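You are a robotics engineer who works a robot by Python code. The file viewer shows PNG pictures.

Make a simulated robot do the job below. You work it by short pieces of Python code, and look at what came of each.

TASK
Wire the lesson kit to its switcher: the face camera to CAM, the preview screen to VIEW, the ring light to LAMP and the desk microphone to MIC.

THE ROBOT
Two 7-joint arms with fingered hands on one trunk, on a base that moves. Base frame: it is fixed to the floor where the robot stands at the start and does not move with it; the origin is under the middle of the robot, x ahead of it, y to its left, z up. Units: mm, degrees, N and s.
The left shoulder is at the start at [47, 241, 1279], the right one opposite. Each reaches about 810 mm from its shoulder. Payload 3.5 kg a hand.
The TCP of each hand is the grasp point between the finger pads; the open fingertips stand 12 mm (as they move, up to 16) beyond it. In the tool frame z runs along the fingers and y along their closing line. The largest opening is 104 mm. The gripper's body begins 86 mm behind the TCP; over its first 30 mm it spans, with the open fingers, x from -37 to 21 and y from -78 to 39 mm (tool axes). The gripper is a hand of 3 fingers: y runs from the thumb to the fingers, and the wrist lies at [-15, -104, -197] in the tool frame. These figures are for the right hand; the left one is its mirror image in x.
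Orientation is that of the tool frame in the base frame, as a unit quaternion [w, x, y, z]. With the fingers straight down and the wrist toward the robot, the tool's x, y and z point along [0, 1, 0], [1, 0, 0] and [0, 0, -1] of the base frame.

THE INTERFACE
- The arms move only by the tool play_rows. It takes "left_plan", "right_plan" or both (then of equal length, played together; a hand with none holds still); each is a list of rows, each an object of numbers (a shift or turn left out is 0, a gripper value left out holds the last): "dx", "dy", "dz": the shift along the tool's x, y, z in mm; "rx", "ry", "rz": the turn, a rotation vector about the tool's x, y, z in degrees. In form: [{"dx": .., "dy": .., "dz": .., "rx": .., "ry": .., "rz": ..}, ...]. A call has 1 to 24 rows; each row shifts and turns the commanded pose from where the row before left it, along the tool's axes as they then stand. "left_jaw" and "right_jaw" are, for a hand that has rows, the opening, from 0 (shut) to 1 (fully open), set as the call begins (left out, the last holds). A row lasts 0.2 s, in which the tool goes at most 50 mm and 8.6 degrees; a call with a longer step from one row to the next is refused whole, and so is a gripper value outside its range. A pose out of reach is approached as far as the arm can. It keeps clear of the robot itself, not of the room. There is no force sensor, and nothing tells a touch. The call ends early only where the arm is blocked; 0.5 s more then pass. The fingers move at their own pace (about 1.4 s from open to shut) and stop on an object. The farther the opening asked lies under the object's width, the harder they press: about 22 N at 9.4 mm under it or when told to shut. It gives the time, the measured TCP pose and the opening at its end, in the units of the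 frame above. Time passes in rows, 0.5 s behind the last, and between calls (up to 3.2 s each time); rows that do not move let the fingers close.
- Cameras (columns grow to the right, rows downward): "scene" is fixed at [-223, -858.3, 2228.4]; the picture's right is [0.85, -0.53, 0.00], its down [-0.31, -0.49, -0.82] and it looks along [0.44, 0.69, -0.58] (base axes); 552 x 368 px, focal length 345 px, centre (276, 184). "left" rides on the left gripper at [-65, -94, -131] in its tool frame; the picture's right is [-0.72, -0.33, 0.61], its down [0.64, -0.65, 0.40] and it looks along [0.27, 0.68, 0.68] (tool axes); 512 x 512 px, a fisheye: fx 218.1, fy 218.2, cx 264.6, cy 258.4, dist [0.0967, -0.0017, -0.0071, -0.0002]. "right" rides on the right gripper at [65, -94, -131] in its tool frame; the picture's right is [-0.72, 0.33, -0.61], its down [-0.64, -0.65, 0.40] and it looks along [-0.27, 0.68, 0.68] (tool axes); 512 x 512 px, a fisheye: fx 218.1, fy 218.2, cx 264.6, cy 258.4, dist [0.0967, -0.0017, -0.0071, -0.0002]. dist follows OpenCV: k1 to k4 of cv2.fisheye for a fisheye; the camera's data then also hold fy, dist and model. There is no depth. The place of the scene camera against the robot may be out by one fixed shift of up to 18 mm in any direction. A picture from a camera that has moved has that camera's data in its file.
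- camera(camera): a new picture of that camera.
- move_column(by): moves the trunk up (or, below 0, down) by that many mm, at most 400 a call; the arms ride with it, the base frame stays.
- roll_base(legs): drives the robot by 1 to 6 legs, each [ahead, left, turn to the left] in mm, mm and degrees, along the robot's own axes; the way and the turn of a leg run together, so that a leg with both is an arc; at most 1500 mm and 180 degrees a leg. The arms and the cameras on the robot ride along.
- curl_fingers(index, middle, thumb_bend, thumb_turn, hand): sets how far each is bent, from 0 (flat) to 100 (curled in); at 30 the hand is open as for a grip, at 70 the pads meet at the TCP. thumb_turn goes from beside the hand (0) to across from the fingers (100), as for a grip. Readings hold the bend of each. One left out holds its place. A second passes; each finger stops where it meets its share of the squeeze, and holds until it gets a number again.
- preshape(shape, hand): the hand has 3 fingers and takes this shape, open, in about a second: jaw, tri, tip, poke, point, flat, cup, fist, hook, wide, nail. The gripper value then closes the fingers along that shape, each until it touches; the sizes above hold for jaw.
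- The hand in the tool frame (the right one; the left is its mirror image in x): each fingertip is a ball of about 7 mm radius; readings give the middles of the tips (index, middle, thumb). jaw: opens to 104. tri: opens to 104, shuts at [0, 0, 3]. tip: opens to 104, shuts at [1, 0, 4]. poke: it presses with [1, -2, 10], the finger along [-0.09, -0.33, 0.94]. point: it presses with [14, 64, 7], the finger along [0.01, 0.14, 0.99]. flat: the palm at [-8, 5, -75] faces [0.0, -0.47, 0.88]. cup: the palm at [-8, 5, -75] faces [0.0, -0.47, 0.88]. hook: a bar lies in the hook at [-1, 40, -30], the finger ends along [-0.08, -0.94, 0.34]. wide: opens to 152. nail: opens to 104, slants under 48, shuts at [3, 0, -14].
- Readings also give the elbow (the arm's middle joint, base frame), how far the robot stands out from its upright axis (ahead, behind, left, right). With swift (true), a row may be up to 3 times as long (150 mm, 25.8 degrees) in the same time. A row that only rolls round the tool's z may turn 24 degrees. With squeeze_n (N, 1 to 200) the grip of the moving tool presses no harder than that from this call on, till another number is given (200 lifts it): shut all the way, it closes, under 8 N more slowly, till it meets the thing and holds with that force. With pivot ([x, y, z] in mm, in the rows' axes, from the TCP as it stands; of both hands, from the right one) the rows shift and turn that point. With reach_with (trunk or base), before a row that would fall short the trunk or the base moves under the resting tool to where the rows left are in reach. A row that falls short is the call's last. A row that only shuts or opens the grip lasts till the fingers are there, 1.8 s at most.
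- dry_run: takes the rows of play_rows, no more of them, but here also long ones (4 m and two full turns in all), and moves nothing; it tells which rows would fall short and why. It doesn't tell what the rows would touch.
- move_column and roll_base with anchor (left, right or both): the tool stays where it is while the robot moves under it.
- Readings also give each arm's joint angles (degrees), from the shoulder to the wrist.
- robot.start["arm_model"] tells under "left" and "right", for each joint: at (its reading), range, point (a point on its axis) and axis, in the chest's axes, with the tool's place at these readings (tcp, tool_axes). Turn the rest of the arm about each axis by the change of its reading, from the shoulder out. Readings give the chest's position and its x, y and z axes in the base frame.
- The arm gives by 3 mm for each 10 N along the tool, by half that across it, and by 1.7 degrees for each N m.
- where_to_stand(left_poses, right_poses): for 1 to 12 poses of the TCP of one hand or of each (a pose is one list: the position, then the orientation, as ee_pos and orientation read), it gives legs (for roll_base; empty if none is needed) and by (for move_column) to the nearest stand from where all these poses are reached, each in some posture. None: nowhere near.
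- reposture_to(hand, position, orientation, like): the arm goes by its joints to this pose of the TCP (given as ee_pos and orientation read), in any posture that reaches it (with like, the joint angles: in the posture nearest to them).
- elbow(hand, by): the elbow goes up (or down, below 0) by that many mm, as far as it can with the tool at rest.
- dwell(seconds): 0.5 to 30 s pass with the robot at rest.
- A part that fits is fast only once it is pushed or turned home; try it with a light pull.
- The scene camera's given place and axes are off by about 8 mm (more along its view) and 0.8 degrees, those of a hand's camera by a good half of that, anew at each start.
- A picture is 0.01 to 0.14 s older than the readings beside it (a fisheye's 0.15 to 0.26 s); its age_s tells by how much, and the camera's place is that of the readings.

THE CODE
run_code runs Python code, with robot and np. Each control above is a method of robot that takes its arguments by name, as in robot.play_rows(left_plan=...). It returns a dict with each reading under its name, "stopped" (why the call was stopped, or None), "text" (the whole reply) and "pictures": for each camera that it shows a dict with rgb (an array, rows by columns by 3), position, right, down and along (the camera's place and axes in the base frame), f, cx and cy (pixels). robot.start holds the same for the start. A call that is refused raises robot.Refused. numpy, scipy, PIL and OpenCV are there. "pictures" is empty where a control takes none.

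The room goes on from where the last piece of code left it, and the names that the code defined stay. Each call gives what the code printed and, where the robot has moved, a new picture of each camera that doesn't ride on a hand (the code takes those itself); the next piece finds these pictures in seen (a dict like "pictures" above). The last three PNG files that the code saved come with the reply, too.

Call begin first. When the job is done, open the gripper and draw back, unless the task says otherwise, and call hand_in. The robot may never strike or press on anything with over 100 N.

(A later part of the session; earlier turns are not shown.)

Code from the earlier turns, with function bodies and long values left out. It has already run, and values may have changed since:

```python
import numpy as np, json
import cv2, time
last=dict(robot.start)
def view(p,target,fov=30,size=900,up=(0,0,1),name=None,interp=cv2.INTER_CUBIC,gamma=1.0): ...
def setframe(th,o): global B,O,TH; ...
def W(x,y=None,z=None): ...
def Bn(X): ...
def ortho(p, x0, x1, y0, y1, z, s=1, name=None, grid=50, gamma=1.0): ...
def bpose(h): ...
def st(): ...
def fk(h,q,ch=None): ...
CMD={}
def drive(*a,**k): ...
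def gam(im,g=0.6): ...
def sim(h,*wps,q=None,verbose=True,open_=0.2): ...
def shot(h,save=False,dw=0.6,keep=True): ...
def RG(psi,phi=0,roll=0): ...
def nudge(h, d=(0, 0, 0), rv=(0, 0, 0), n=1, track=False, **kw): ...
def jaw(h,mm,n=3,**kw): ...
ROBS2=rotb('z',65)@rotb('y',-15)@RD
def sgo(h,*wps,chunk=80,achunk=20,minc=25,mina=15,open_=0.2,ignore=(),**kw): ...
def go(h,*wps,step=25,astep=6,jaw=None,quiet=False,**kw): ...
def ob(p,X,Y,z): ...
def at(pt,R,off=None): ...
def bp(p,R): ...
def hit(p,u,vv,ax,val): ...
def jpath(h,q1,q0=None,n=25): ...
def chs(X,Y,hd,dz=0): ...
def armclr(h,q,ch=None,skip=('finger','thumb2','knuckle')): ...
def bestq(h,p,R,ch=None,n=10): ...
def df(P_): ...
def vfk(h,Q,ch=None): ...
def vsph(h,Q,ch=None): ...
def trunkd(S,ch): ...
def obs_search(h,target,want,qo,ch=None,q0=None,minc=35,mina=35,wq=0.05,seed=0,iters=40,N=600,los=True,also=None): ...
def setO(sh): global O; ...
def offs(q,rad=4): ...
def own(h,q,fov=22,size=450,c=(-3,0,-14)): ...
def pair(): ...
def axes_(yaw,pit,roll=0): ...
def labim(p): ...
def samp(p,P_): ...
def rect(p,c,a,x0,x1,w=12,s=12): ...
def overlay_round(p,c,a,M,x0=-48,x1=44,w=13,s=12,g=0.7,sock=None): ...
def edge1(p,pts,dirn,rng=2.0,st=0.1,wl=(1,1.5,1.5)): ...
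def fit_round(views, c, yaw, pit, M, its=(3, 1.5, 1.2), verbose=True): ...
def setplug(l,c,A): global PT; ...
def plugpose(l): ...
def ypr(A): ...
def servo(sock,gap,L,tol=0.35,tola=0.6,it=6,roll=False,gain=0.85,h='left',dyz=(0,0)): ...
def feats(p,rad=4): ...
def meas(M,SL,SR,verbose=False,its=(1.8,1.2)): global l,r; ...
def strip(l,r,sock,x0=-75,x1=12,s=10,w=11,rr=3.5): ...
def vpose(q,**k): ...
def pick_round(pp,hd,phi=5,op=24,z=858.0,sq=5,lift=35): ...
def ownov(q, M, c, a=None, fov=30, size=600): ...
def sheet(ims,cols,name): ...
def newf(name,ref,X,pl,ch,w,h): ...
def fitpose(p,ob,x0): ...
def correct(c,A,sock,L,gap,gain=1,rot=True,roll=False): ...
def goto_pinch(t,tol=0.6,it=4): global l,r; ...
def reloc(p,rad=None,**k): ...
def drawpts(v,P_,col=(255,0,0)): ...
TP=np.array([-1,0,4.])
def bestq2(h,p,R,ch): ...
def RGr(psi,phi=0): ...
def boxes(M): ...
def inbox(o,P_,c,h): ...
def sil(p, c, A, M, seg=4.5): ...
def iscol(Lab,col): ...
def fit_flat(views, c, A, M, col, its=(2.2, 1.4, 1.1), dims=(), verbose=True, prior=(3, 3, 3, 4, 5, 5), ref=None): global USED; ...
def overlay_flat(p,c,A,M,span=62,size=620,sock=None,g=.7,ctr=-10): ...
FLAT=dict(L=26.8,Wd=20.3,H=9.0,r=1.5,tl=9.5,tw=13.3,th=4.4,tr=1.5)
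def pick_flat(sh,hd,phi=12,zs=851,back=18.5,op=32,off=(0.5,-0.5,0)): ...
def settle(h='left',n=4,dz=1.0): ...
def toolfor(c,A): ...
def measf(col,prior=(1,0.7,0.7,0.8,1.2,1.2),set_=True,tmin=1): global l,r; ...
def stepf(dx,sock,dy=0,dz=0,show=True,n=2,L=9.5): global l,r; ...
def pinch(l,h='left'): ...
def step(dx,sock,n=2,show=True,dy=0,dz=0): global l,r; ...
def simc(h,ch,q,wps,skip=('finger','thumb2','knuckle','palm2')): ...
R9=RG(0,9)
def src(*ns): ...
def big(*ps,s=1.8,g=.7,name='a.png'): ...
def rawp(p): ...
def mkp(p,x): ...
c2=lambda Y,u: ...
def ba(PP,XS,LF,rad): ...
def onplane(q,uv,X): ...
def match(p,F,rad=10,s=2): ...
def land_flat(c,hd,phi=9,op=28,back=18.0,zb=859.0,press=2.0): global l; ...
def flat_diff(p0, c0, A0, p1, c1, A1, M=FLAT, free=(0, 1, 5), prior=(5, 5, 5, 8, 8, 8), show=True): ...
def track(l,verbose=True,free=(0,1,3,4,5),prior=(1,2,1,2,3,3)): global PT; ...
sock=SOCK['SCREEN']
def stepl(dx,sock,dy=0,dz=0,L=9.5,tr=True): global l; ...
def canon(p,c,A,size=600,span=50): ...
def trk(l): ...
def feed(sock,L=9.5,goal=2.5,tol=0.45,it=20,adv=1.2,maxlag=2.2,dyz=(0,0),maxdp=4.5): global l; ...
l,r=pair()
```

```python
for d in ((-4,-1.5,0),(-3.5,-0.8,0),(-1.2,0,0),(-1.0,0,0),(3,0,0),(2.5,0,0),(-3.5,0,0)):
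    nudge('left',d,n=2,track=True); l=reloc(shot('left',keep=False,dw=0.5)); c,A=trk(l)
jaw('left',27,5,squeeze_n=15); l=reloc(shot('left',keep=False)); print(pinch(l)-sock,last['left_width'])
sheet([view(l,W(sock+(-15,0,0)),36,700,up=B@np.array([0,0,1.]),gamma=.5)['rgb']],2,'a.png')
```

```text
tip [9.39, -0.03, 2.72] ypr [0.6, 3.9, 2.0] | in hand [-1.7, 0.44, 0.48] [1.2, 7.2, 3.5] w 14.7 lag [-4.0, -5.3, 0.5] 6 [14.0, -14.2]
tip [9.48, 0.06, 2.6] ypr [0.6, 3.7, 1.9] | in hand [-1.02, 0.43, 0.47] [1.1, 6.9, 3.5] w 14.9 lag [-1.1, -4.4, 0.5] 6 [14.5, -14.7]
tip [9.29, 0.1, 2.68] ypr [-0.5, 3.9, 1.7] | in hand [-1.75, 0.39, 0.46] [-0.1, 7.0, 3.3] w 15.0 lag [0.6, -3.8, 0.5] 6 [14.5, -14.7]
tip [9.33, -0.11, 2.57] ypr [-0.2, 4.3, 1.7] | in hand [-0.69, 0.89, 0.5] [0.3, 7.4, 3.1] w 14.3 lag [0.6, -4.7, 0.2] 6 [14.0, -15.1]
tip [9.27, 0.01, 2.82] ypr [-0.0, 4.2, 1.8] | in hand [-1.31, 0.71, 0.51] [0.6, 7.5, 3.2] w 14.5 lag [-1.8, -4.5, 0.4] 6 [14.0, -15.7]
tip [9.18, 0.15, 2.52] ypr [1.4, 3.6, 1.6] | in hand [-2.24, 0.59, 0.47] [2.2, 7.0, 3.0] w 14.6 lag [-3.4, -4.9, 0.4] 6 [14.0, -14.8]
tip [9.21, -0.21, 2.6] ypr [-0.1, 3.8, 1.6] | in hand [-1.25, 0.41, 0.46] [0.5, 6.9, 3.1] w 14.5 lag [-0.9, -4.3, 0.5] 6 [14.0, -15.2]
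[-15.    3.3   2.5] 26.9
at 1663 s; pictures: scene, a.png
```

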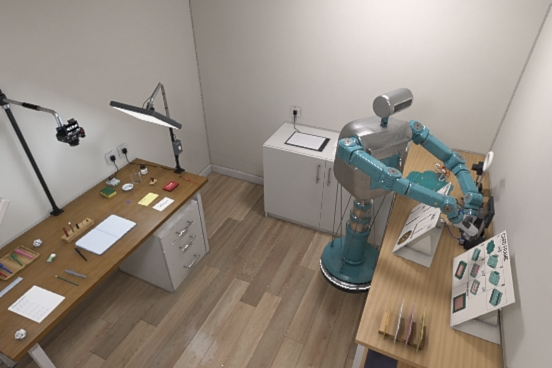

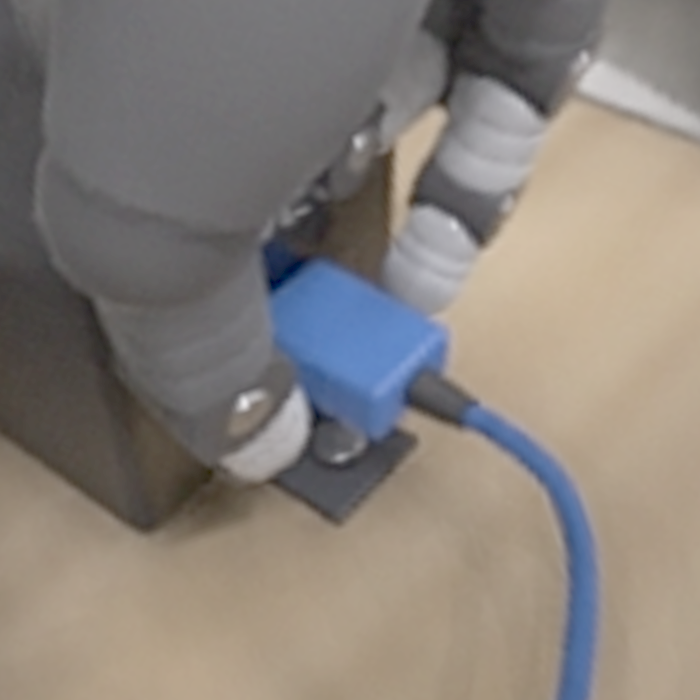

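```python
go('left',(CMD['left'][0]+(-6,-1,0),CMD['left'][1]),(CMD['left'][0]+(-12,-1,22),CMD['left'][1]),step=5)
sgo('left',at((358,778,905),R9,TP),at((357,795,915),R9,TP),minc=10,chunk=25,ignore=('table',)); l1,r1=pair()
sgo('left',at((357,812,922),R9,TP),at((357,860,927),R9,TP),at((352,930,930),R9,TP),minc=12,chunk=25,ignore=('table',)); l,r=pair()
sheet(strip(l1,l,sock,x0=-58,x1=22,s=10,w=18)+strip(r1,r,sock,x0=-58,x1=22,s=10,w=18),2,'a.png'); big(l,r,name='b.png')
```

```text
left at [363.2 758.5 910.5] err [-0.2 -1.9  1.1] [0.1 0.  0.2] w 26.9
left at [357.5 793.9 918. ] err [ 0.1 -1.1 -1.1] w 26.9 q [60, 44, -70, 87, 66, -46, -14] min clear (21, 'card', 'cam')
left at [352.5 930.3 929.6] err [ 0.1  0.3 -4.5] w 26.9 q [52, 69, -69, 106, 75, -38, -21] min clear (19, 'card', 'cam')
at 1672 s; pictures: scene, a.png, b.png
```

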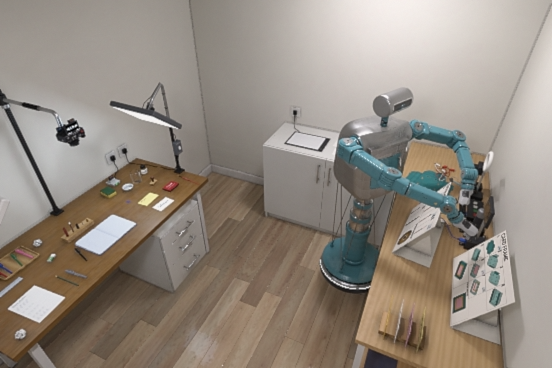

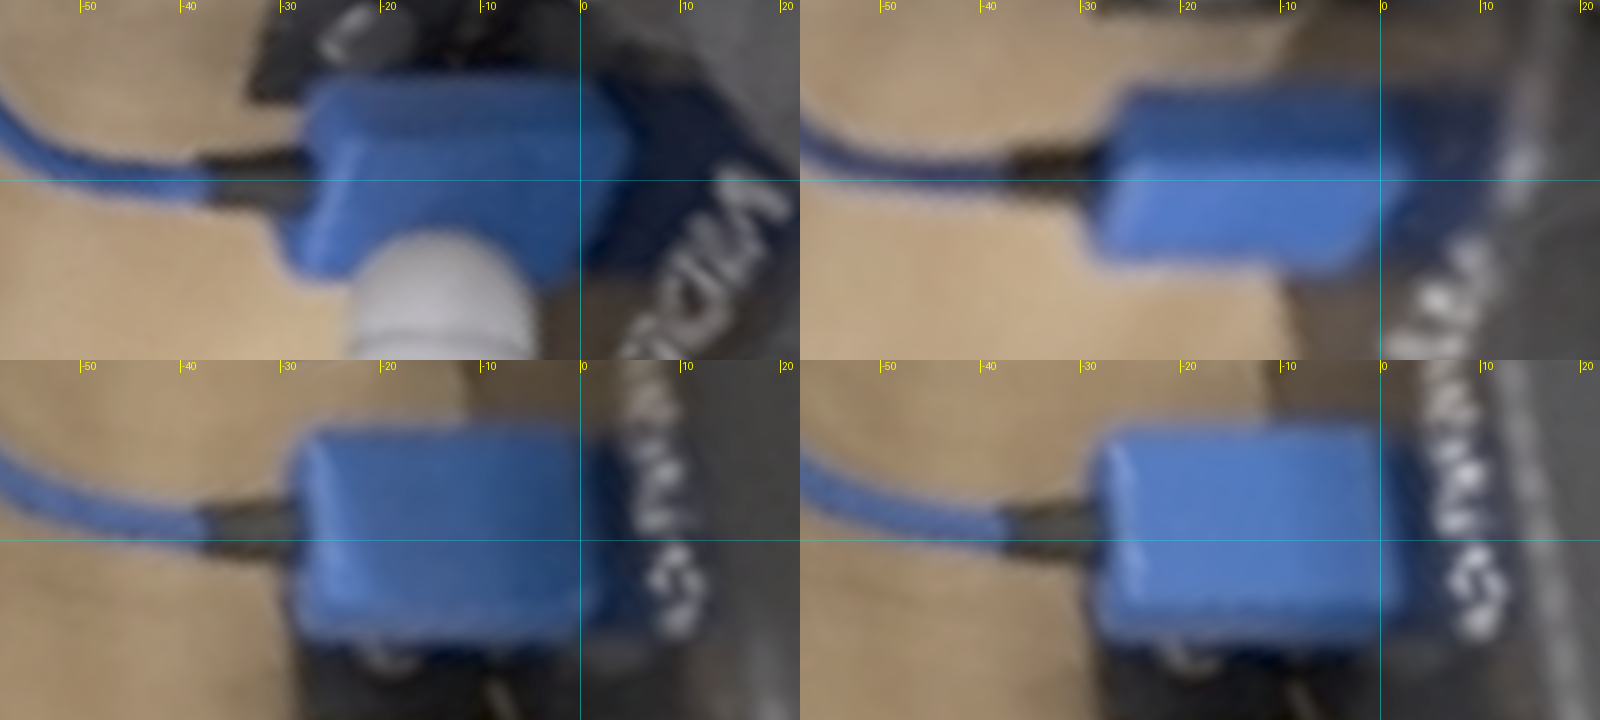

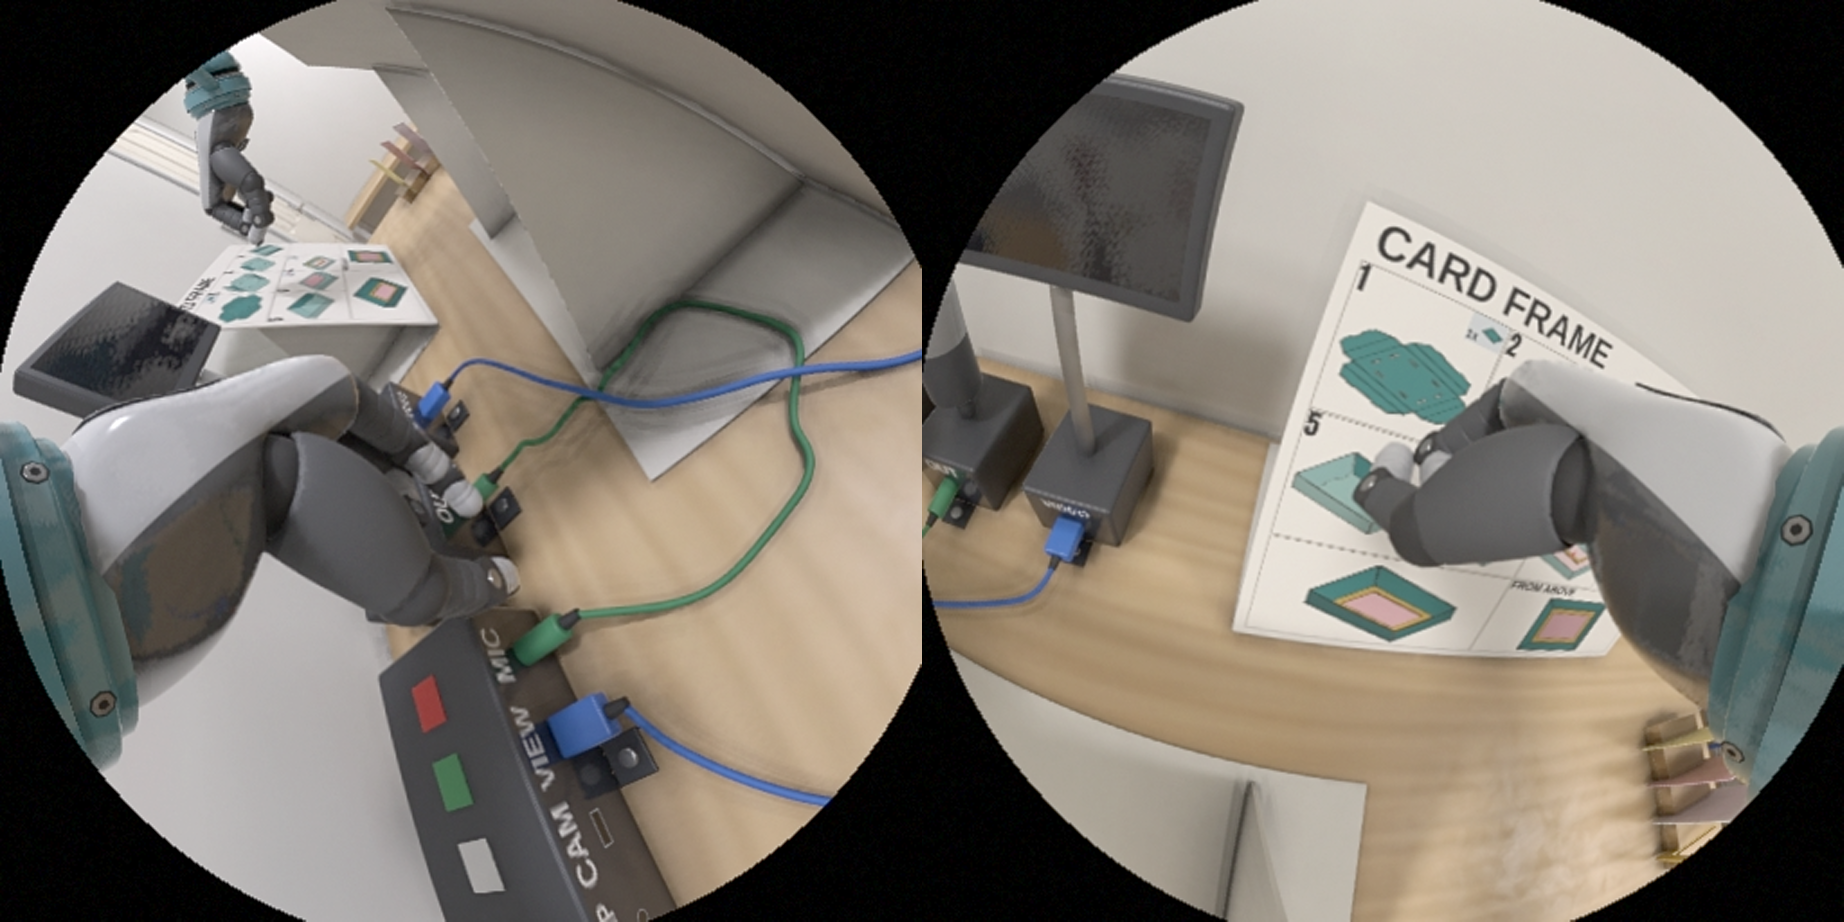

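```python
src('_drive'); print(np.round(ROBS2,2))
sgo('left',at((340,990,945),R9,TP),at((320,1040,1010),R9,TP),minc=20,chunk=40)
pR,RR0=CMD['right']
sim('right',(pR+(-40,0,130),RR0),(np.array([280,620,1280.]),RR0))
sim('left',at((300,1080,1100),R9,TP))
sgo('right',(pR+(-10,0,60),RR0),(pR+(-40,0,130),RR0),minc=22,chunk=40)
```

```text
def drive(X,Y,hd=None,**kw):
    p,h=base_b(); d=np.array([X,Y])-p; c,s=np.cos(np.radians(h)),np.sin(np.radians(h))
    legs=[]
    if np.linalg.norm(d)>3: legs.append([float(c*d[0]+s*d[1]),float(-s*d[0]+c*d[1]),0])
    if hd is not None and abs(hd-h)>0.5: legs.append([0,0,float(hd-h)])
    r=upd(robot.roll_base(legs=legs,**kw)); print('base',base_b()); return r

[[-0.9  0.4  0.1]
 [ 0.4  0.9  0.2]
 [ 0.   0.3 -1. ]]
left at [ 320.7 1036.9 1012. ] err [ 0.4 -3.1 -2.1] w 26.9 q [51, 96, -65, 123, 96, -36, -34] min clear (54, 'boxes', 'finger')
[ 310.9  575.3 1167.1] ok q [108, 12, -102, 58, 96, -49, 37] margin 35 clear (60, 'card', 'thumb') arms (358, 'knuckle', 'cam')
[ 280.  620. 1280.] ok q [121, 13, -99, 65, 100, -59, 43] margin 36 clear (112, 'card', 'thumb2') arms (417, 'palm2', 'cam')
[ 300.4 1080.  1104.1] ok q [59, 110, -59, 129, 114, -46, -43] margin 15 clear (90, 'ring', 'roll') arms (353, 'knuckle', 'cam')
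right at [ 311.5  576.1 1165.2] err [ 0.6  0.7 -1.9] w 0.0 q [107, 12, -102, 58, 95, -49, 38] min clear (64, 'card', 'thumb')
at 1680 s; pictures: scene
```

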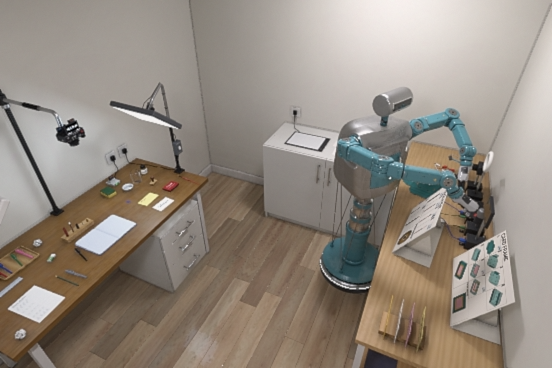

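```python
sgo('right',(np.array([270,620,1280.]),RR0),(np.array([215,650,1330.]),RR0),minc=30,chunk=60)
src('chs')
for hd,X,Y in ((-30,-195.7,974.5),(-20,-195.7,974.5),(-10,-195.7,974.5),(0,-195.7,974.5),(0,-190,1010),(0,-187,1052)):
    ch=chs(X,Y,hd); print(hd,Y,[ (h,np.round(fk(h,np.array(last[h+'_joint angles']),ch)[0]).tolist(),armclr(h,np.array(last[h+'_joint angles']),ch,())) for h in('left','right')])
```

```text
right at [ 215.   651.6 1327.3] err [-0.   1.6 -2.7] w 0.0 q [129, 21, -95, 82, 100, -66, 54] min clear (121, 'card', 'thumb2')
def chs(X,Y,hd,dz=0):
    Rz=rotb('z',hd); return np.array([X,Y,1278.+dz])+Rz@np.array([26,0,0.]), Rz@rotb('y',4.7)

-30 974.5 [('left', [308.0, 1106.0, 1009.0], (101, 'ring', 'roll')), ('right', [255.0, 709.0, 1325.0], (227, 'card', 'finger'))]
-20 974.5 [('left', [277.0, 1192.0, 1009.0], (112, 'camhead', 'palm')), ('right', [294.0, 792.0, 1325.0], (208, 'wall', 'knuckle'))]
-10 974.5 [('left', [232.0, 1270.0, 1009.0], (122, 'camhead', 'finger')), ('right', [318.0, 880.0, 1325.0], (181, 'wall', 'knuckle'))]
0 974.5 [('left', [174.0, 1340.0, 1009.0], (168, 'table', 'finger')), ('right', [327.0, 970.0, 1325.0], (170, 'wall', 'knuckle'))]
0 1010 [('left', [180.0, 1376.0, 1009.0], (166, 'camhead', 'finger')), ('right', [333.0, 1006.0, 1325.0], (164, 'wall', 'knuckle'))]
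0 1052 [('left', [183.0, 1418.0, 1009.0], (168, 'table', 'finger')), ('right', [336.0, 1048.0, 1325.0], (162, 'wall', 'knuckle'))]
at 1684 s; pictures: scene
```

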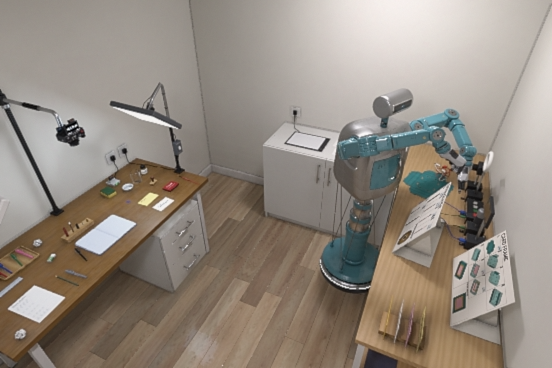

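```python
drive(-195.7,974.5,0); drive(-189,1050,0); st()
l,r=pair(); print(l['nf'],r['nf'],l['shift'],r['shift']); big(l,r)
```

```text
base (array([-197.1,  971.5]), np.float64(-1.1000000000000014))
base (array([-192.9, 1054.6]), np.float64(-0.20000000000000284))
left [ 183.8 1419.5 1012.8] x [0.781, 0.605, 0.152] y [0.612, -0.791, 0.002] z [0.122, 0.092, -0.988] w 26.9 
   q [52.7, 96.3, -65.6, 123.4, 96.2, -36.6, -33.6] elb [-140.4 1597.2 1292. ]
right [ 332.9 1050.6 1329. ] x [-0.278, 0.929, 0.244] y [0.96, 0.277, 0.039] z [-0.031, 0.245, -0.969] w 0.0 
   q [129.0, 21.4, -95.1, 82.4, 100.2, -65.8, 53.6] elb [  97.6  731.6 1440.8]
base (array([-192.9, 1054.6]), np.float64(-0.20000000000000284)) chest [-162.6 1054.4 1278.5] t 1688.1
1 0 [-0.1 -0.7  0.5 -0.  -0.  -0. ] [0. 0. 0. 0. 0. 0.]
at 1689 s; pictures: scene, a.png
```

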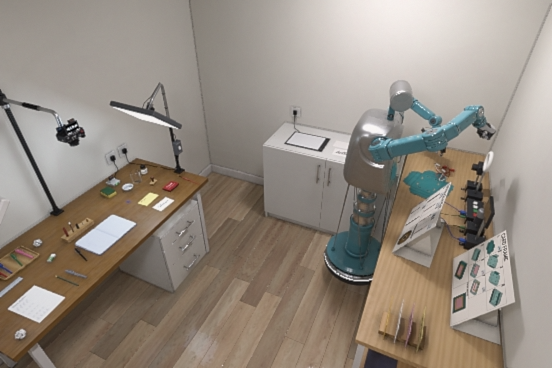

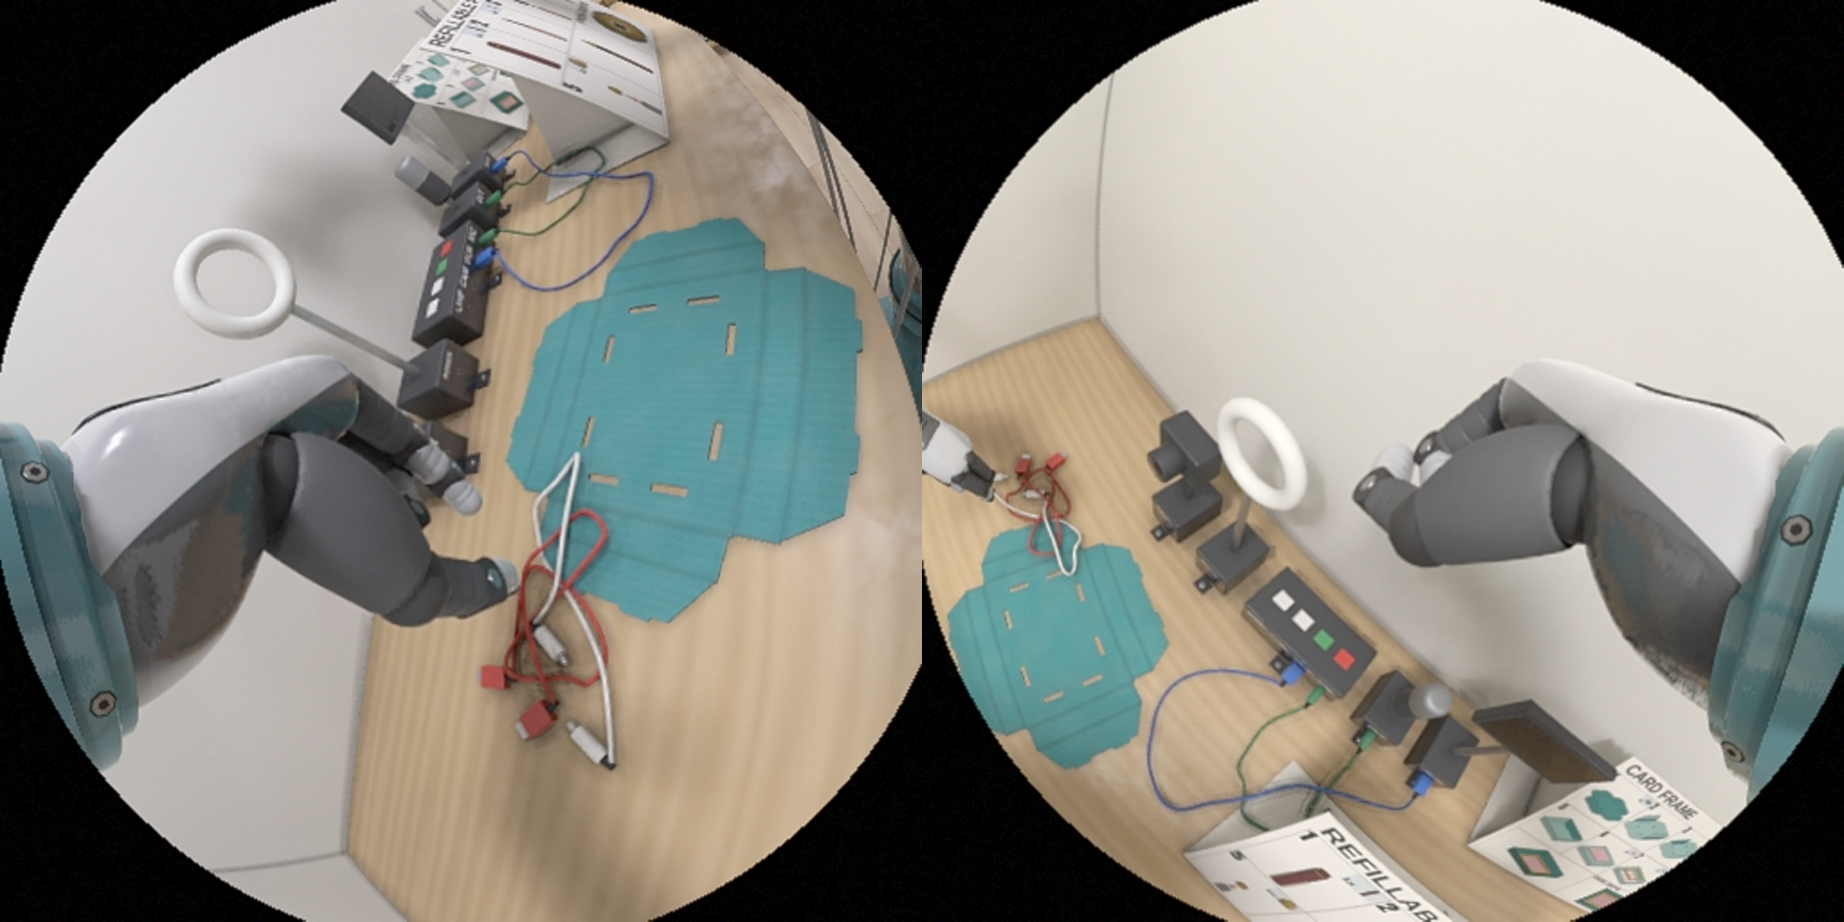

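```python
Rh=bpose('left')[1]
sim('left',(np.array([230,1420,960.]),RG(35,9)),(np.array([290,1400,930.]),RG(20,9)))
sgo('left',(np.array([230,1420,960.]),RG(35,9)),minc=30,chunk=40); h1=reloc(shot('left',keep=False))
sgo('left',(np.array([280,1400,925.]),RG(25,9)),minc=30,chunk=40); h2=reloc(shot('left',keep=False)); print(h1['nf'],h2['nf'],Bn(h1['position']),Bn(h2['position']))
sheet([np.array(ortho(p,170,350,1300,1590,860,s=5,grid=50,gamma=.7)) for p in (h1,)],1,'a.png')
sheet([np.array(ortho(p,170,350,1300,1590,860,s=5,grid=50,gamma=.7)) for p in (h2,)],1,'b.png')
```

```text
[ 230. 1420.  960.] ok q [51, 84, -67, 110, 95, -37, -41] margin 34 clear (119, 'table', 'finger') arms (432, 'upper', 'cam')
[ 290. 1400.  930.] ok q [55, 67, -65, 89, 105, -50, -66] margin 55 clear (77, 'camhead', 'knuckle') arms (424, 'upper', 'cam')
left at [ 230.  1421.1  961.7] err [0.  1.1 1.7] w 26.9 q [50, 84, -66, 110, 96, -37, -41] min clear (119, 'table', 'finger')
left at [ 278.8 1401.3  927. ] err [-1.2  1.3  2. ] w 26.9 q [52, 69, -65, 94, 101, -45, -58] min clear (86, 'camhead', 'knuckle')
2 2 [ 109.4 1448.8 1072.9] [ 165.6 1447.4 1038.4]
at 1694 s; pictures: scene, a.png, b.png
```

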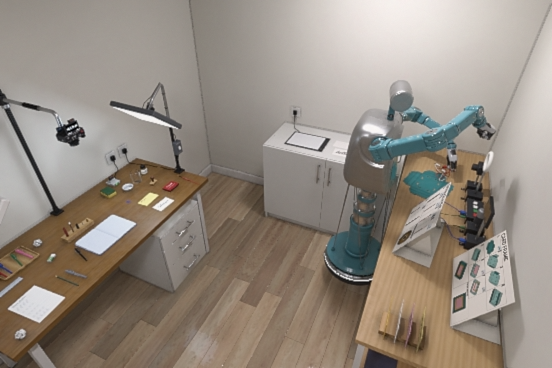

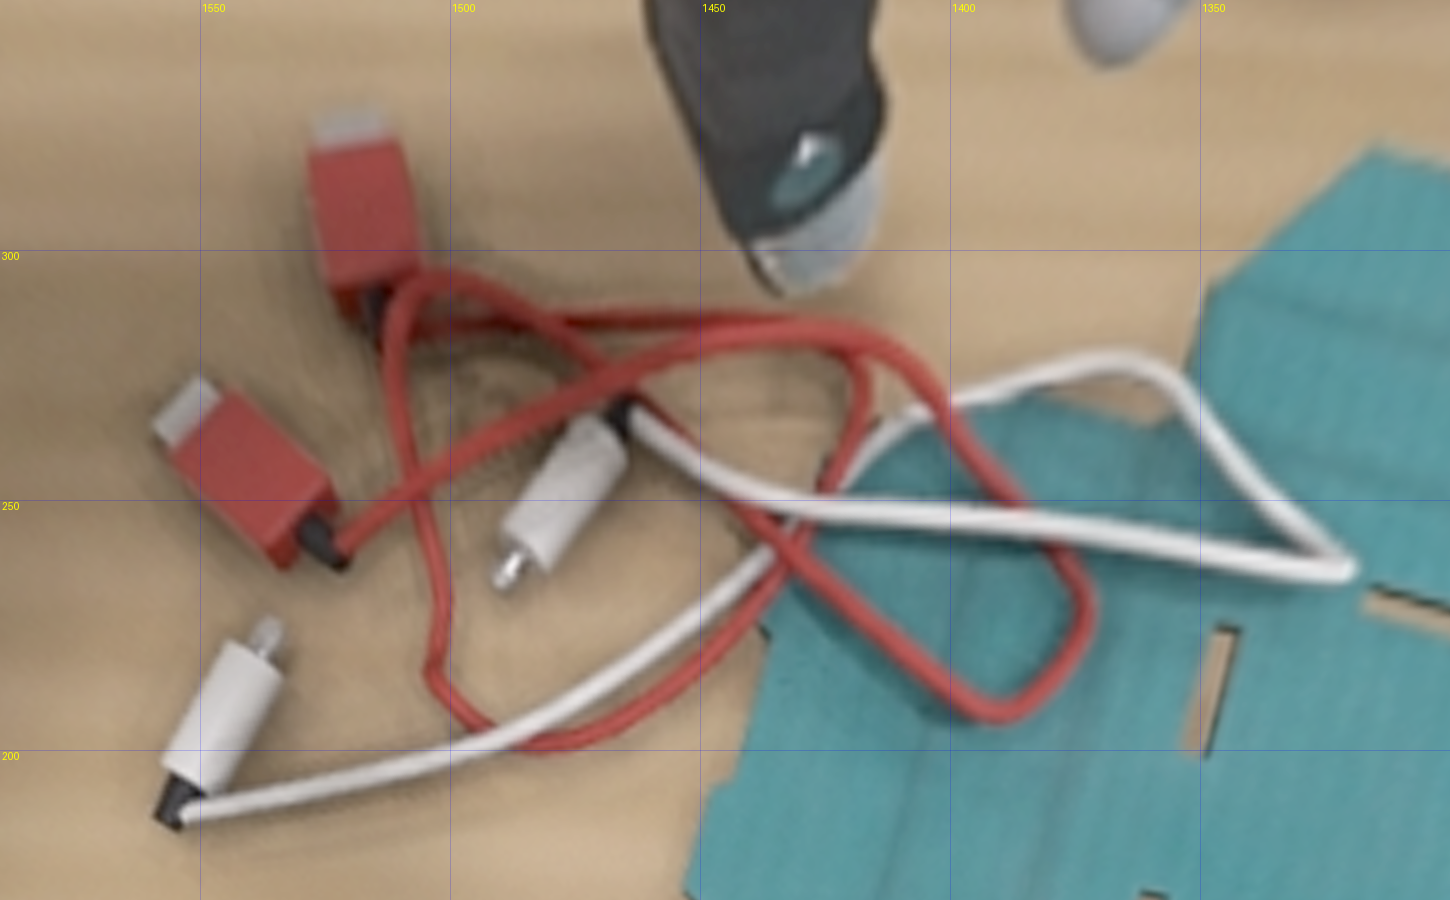

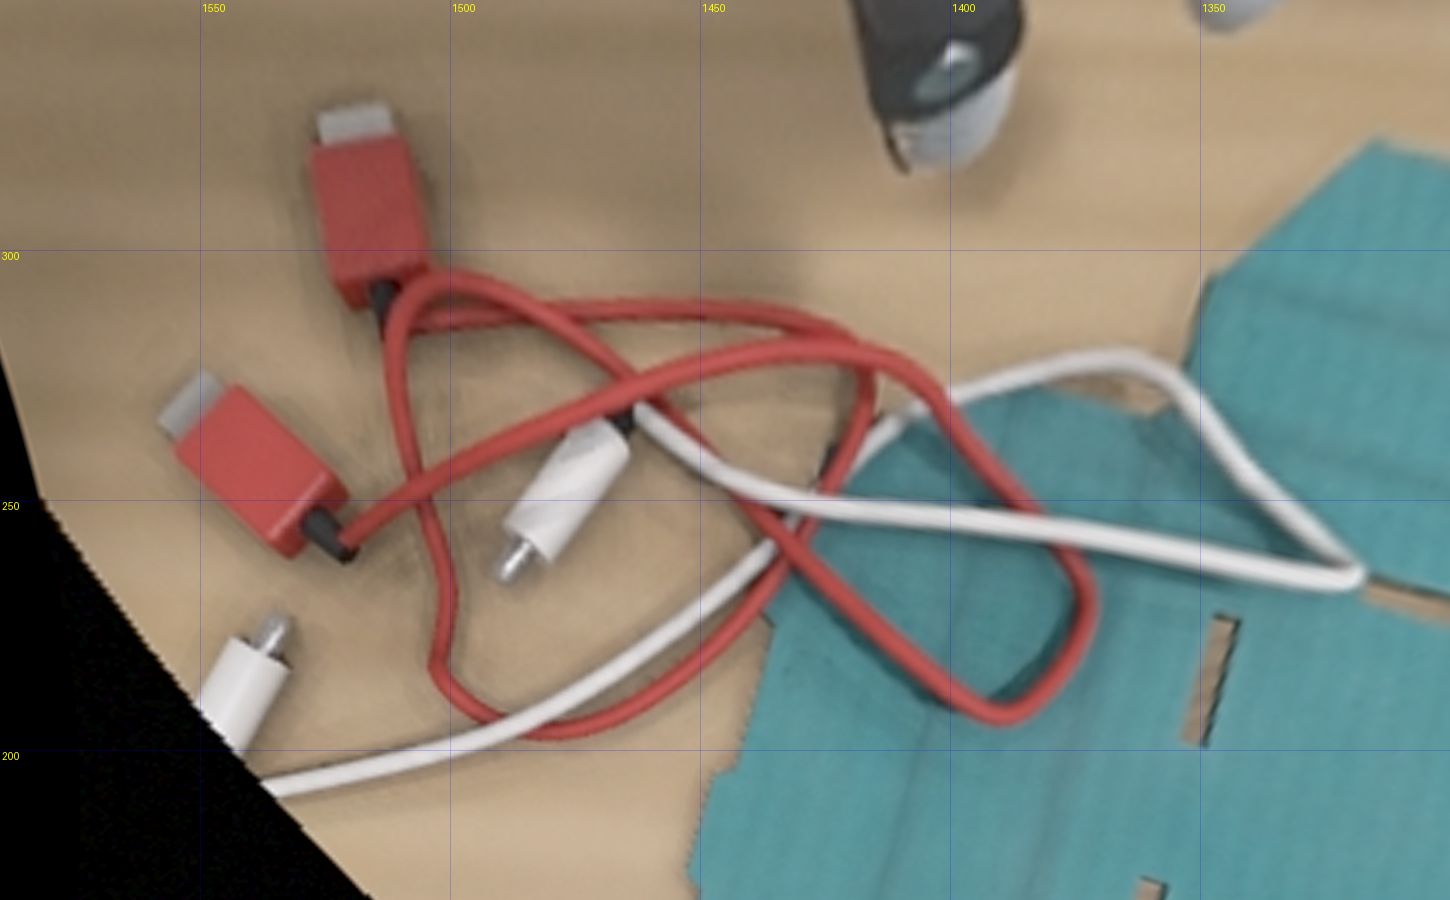

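```python
def raw(h='left',dw=0.6):
    p=shot(h,keep=False,dw=dw); p['shift']=np.zeros(6); p['nf']=0; return p
R48=RG(48,9)
sim('left',at((290,1490,925),R48,TP),at((275,1510,900),R48,TP),at((257,1538,880),R48,TP),at((257,1538,860),R48,TP),at((300,1520,910),R48,TP),at((375,1470,880),RG(40,9),TP))
sgo('left',at((295,1480,925),R48,TP),minc=30,chunk=40); a1=raw()
sgo('left',at((290,1515,905),R48,TP),minc=25,chunk=40); a2=raw()
cR,AR,_=fit_flat([(a1,1),(a2,1)],(266,1549,856.8),axes_(48,0),FLAT,'red',its=(4,2.5,1.4,1.1),prior=(4,4,1,4,4,6))
sheet([overlay_flat(v,cR,AR,FLAT) for v in (a1,a2)],2,'a.png'); big(a2,name='b.png')
```

```text
[ 290.2 1490.3  929.1] ok q [51, 76, -65, 90, 97, -37, -43] margin 54 clear (85, 'table', 'finger') arms (427, 'upper', 'cam')
[ 275.2 1510.3  904.1] ok q [46, 76, -65, 87, 104, -33, -51] margin 57 clear (63, 'table', 'finger') arms (431, 'upper', 'cam')
[ 257.2 1538.3  884.1] ok q [41, 78, -64, 82, 114, -31, -64] margin 50 clear (43, 'table', 'finger') arms (432, 'upper', 'cam')
[ 257.2 1538.3  864.1] ok q [40, 75, -64, 79, 116, -30, -67] margin 48 clear (23, 'table', 'finger') arms (432, 'upper', 'cam')
[ 300.2 1520.3  914.1] ok q [50, 73, -65, 80, 105, -38, -54] margin 59 clear (48, 'table', 'finger') arms (428, 'upper', 'cam')
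[ 375.3 1470.2  884.1] ok q [57, 52, -64, 57, 105, -47, -67] margin 55 clear (43, 'table', 'finger') arms (414, 'upper', 'cam')
left at [ 295.4 1480.8  929.7] err [0.2 0.6 0.6] w 26.9 q [50, 74, -64, 90, 95, -37, -40] min clear (85, 'table', 'finger')
left at [ 288.1 1515.9  909.9] err [-2.2  0.7  0.8] w 26.9 q [46, 74, -62, 82, 105, -36, -53] min clear (68, 'table', 'finger')
shoulder [266.66, 1550.47, 855.94] ypr [45.0, -3.9, -10.0] tip [273.37, 1557.16, 855.3] n 34 mad 0.15 sd [0.27, 0.15, 0.42, 1.18, 1.21, 0.46] {}
at 1699 s; pictures: scene, a.png, b.png
```

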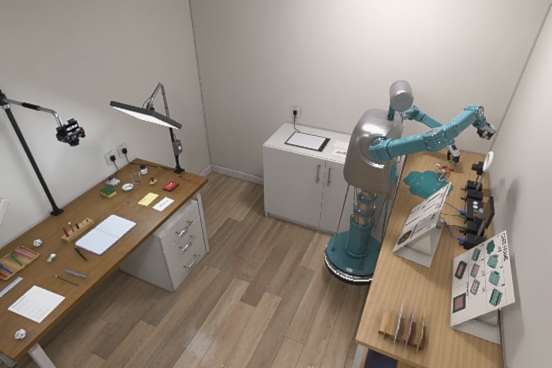

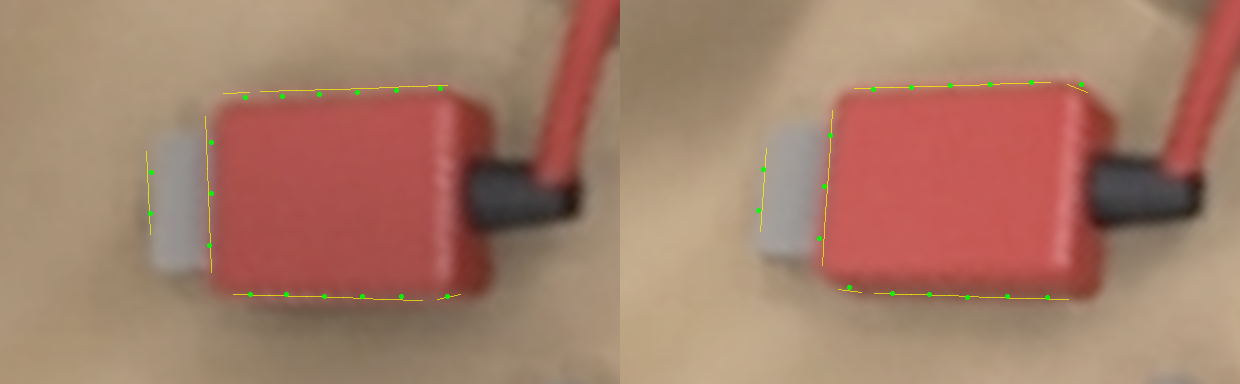

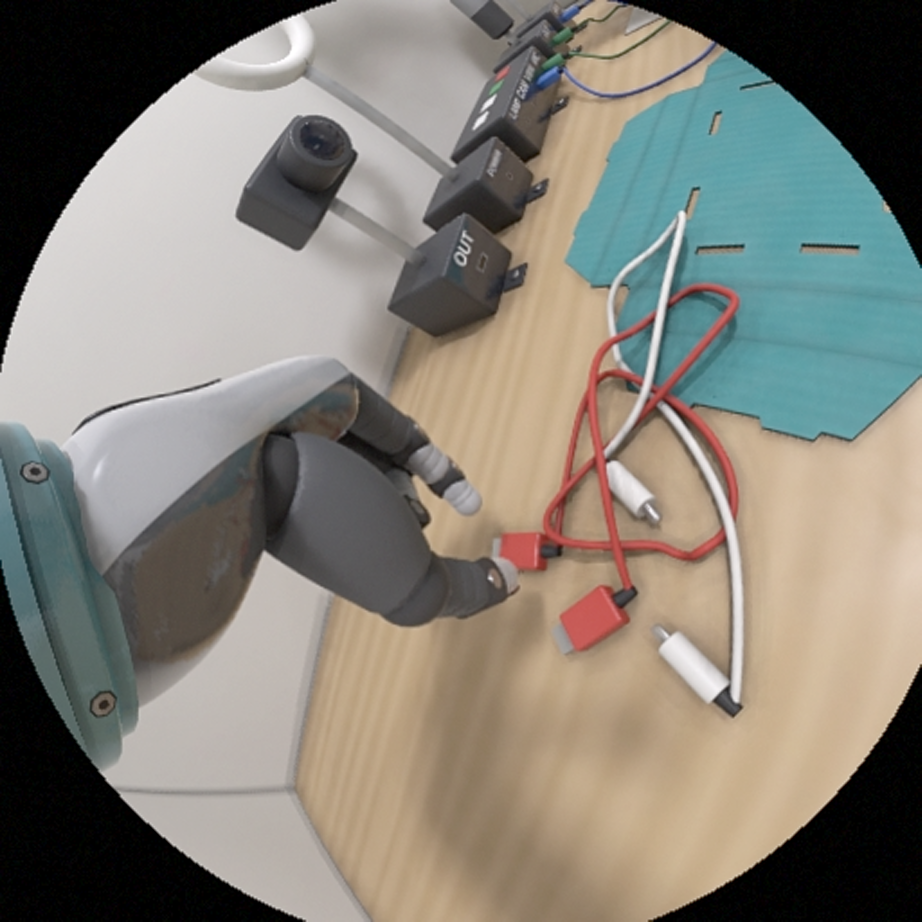

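```python
def rpinch(h='left'):
    P,R=bpose(h); off=np.array([-3.6,-1.2,-14.2]) if last[h+'_shape']=='nail' else np.array([-0.6,-0.8,3.4]); return P+R@off
def rgoto(t,tol=1.0,it=4):
    for i in range(it):
        e=np.array(t)-rpinch()
        if np.abs(e).max()<tol: break
        nudge('left',e*(1 if np.linalg.norm(e)>3 else 0.7),n=max(1,int(np.linalg.norm(e)/5)+1),track=True)
def rland(pp,Rk,off,op,zb):
    if abs(last['left_width']-op)>2.5: jaw('left',op,3)
    sgo('left',at(np.r_[pp[:2],zb+25],Rk,off),minc=12,ignore=('table',)); go('left',at(np.r_[pp[:2],zb+9],Rk,off),step=6,quiet=True)
    rgoto(np.r_[pp[:2],zb+4]); lag=[rpinch()[2]-(CMD['left'][0]+Rk@np.array(off))[2]]; zs=[rpinch()[2]]
    for k in range(8):
        nudge('left',(0,0,-1.5),track=True); zs.append(rpinch()[2]); lag.append(rpinch()[2]-(CMD['left'][0]+Rk@np.array(off))[2])
        if lag[-1]-np.median(lag[:3])>2.2 and k>=2: break
    print('z',np.round(zs,1),'lag',np.round(lag,1),'xy err',np.round(rpinch()[:2]-pp[:2],1))
Rk=RG(45.5,9); pp=cR-axes_(45.5,0)[:,0]*15
rland(pp,Rk,TP,30,859.5); q0=raw()
sheet([own('left',q0,fov=34,size=600,c=(-1,0,4))],2,'a.png')
```

```text
left at [ 254.9 1543.   888.1] err [-1.5  2.9 -0.5] w 29.0 q [38, 78, -60, 81, 117, -34, -69] min clear (172, 'cab', 'cam')
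z [862.6 862.  862.1 860.4 858.7 858.2 858.2] lag [-1.3 -0.4  1.2  1.   0.8  1.8  3.3] xy err [ 0.2 -0.9]
at 1707 s; pictures: scene, a.png
```

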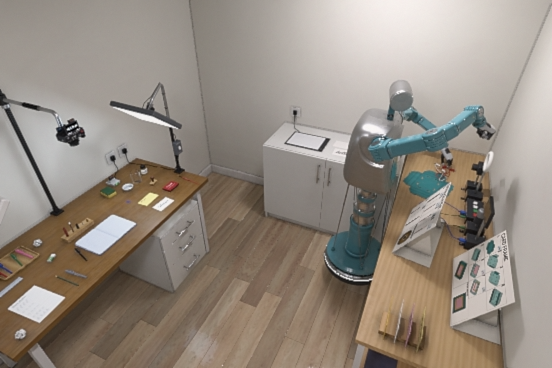

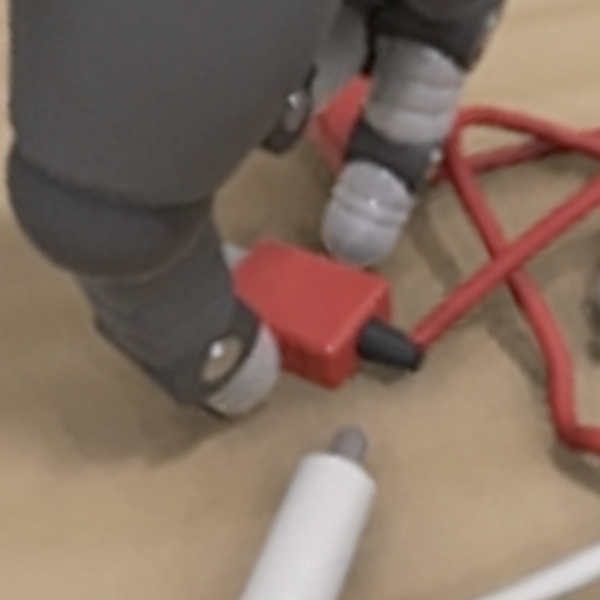

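```python
nudge('left',(0,0,1.5),track=True); jaw('left',0,6,squeeze_n=12); print(last['left_width'])
for k in range(3): nudge('left',(0,0,6),n=2,track=True)
ims=[]
for p_ in ((275,1530,900),(320,1505,905),(365,1475,890)):
    sgo('left',at(p_,Rk,TP),minc=20,chunk=40,ignore=('table',),step=10); a=raw(); ims.append(cv2.resize(gam(a['rgb'],.7),None,fx=1.2,fy=1.2))
sheet(ims,3,'a.png'); ortho(a,170,420,1300,1590,860,s=4,grid=50,gamma=.7,name='b.png')
```

```text
16.6
left at [ 274.9 1531.9  903.4] err [-0.3  1.7 -0.7] w 16.5 q [45, 76, -63, 80, 112, -37, -63] min clear (179, 'boxes', 'finger')
left at [ 318.8 1506.1  907.8] err [-1.4  0.9 -1.3] w 13.8 q [51, 68, -63, 75, 104, -41, -57] min clear (139, 'boxes', 'finger')
left at [ 364.1 1475.6  894.5] err [-1.1  0.4  0.4] w 14.3 q [56, 57, -64, 65, 99, -43, -56] min clear (97, 'boxes', 'finger')
at 1720 s; pictures: scene, a.png, b.png
```

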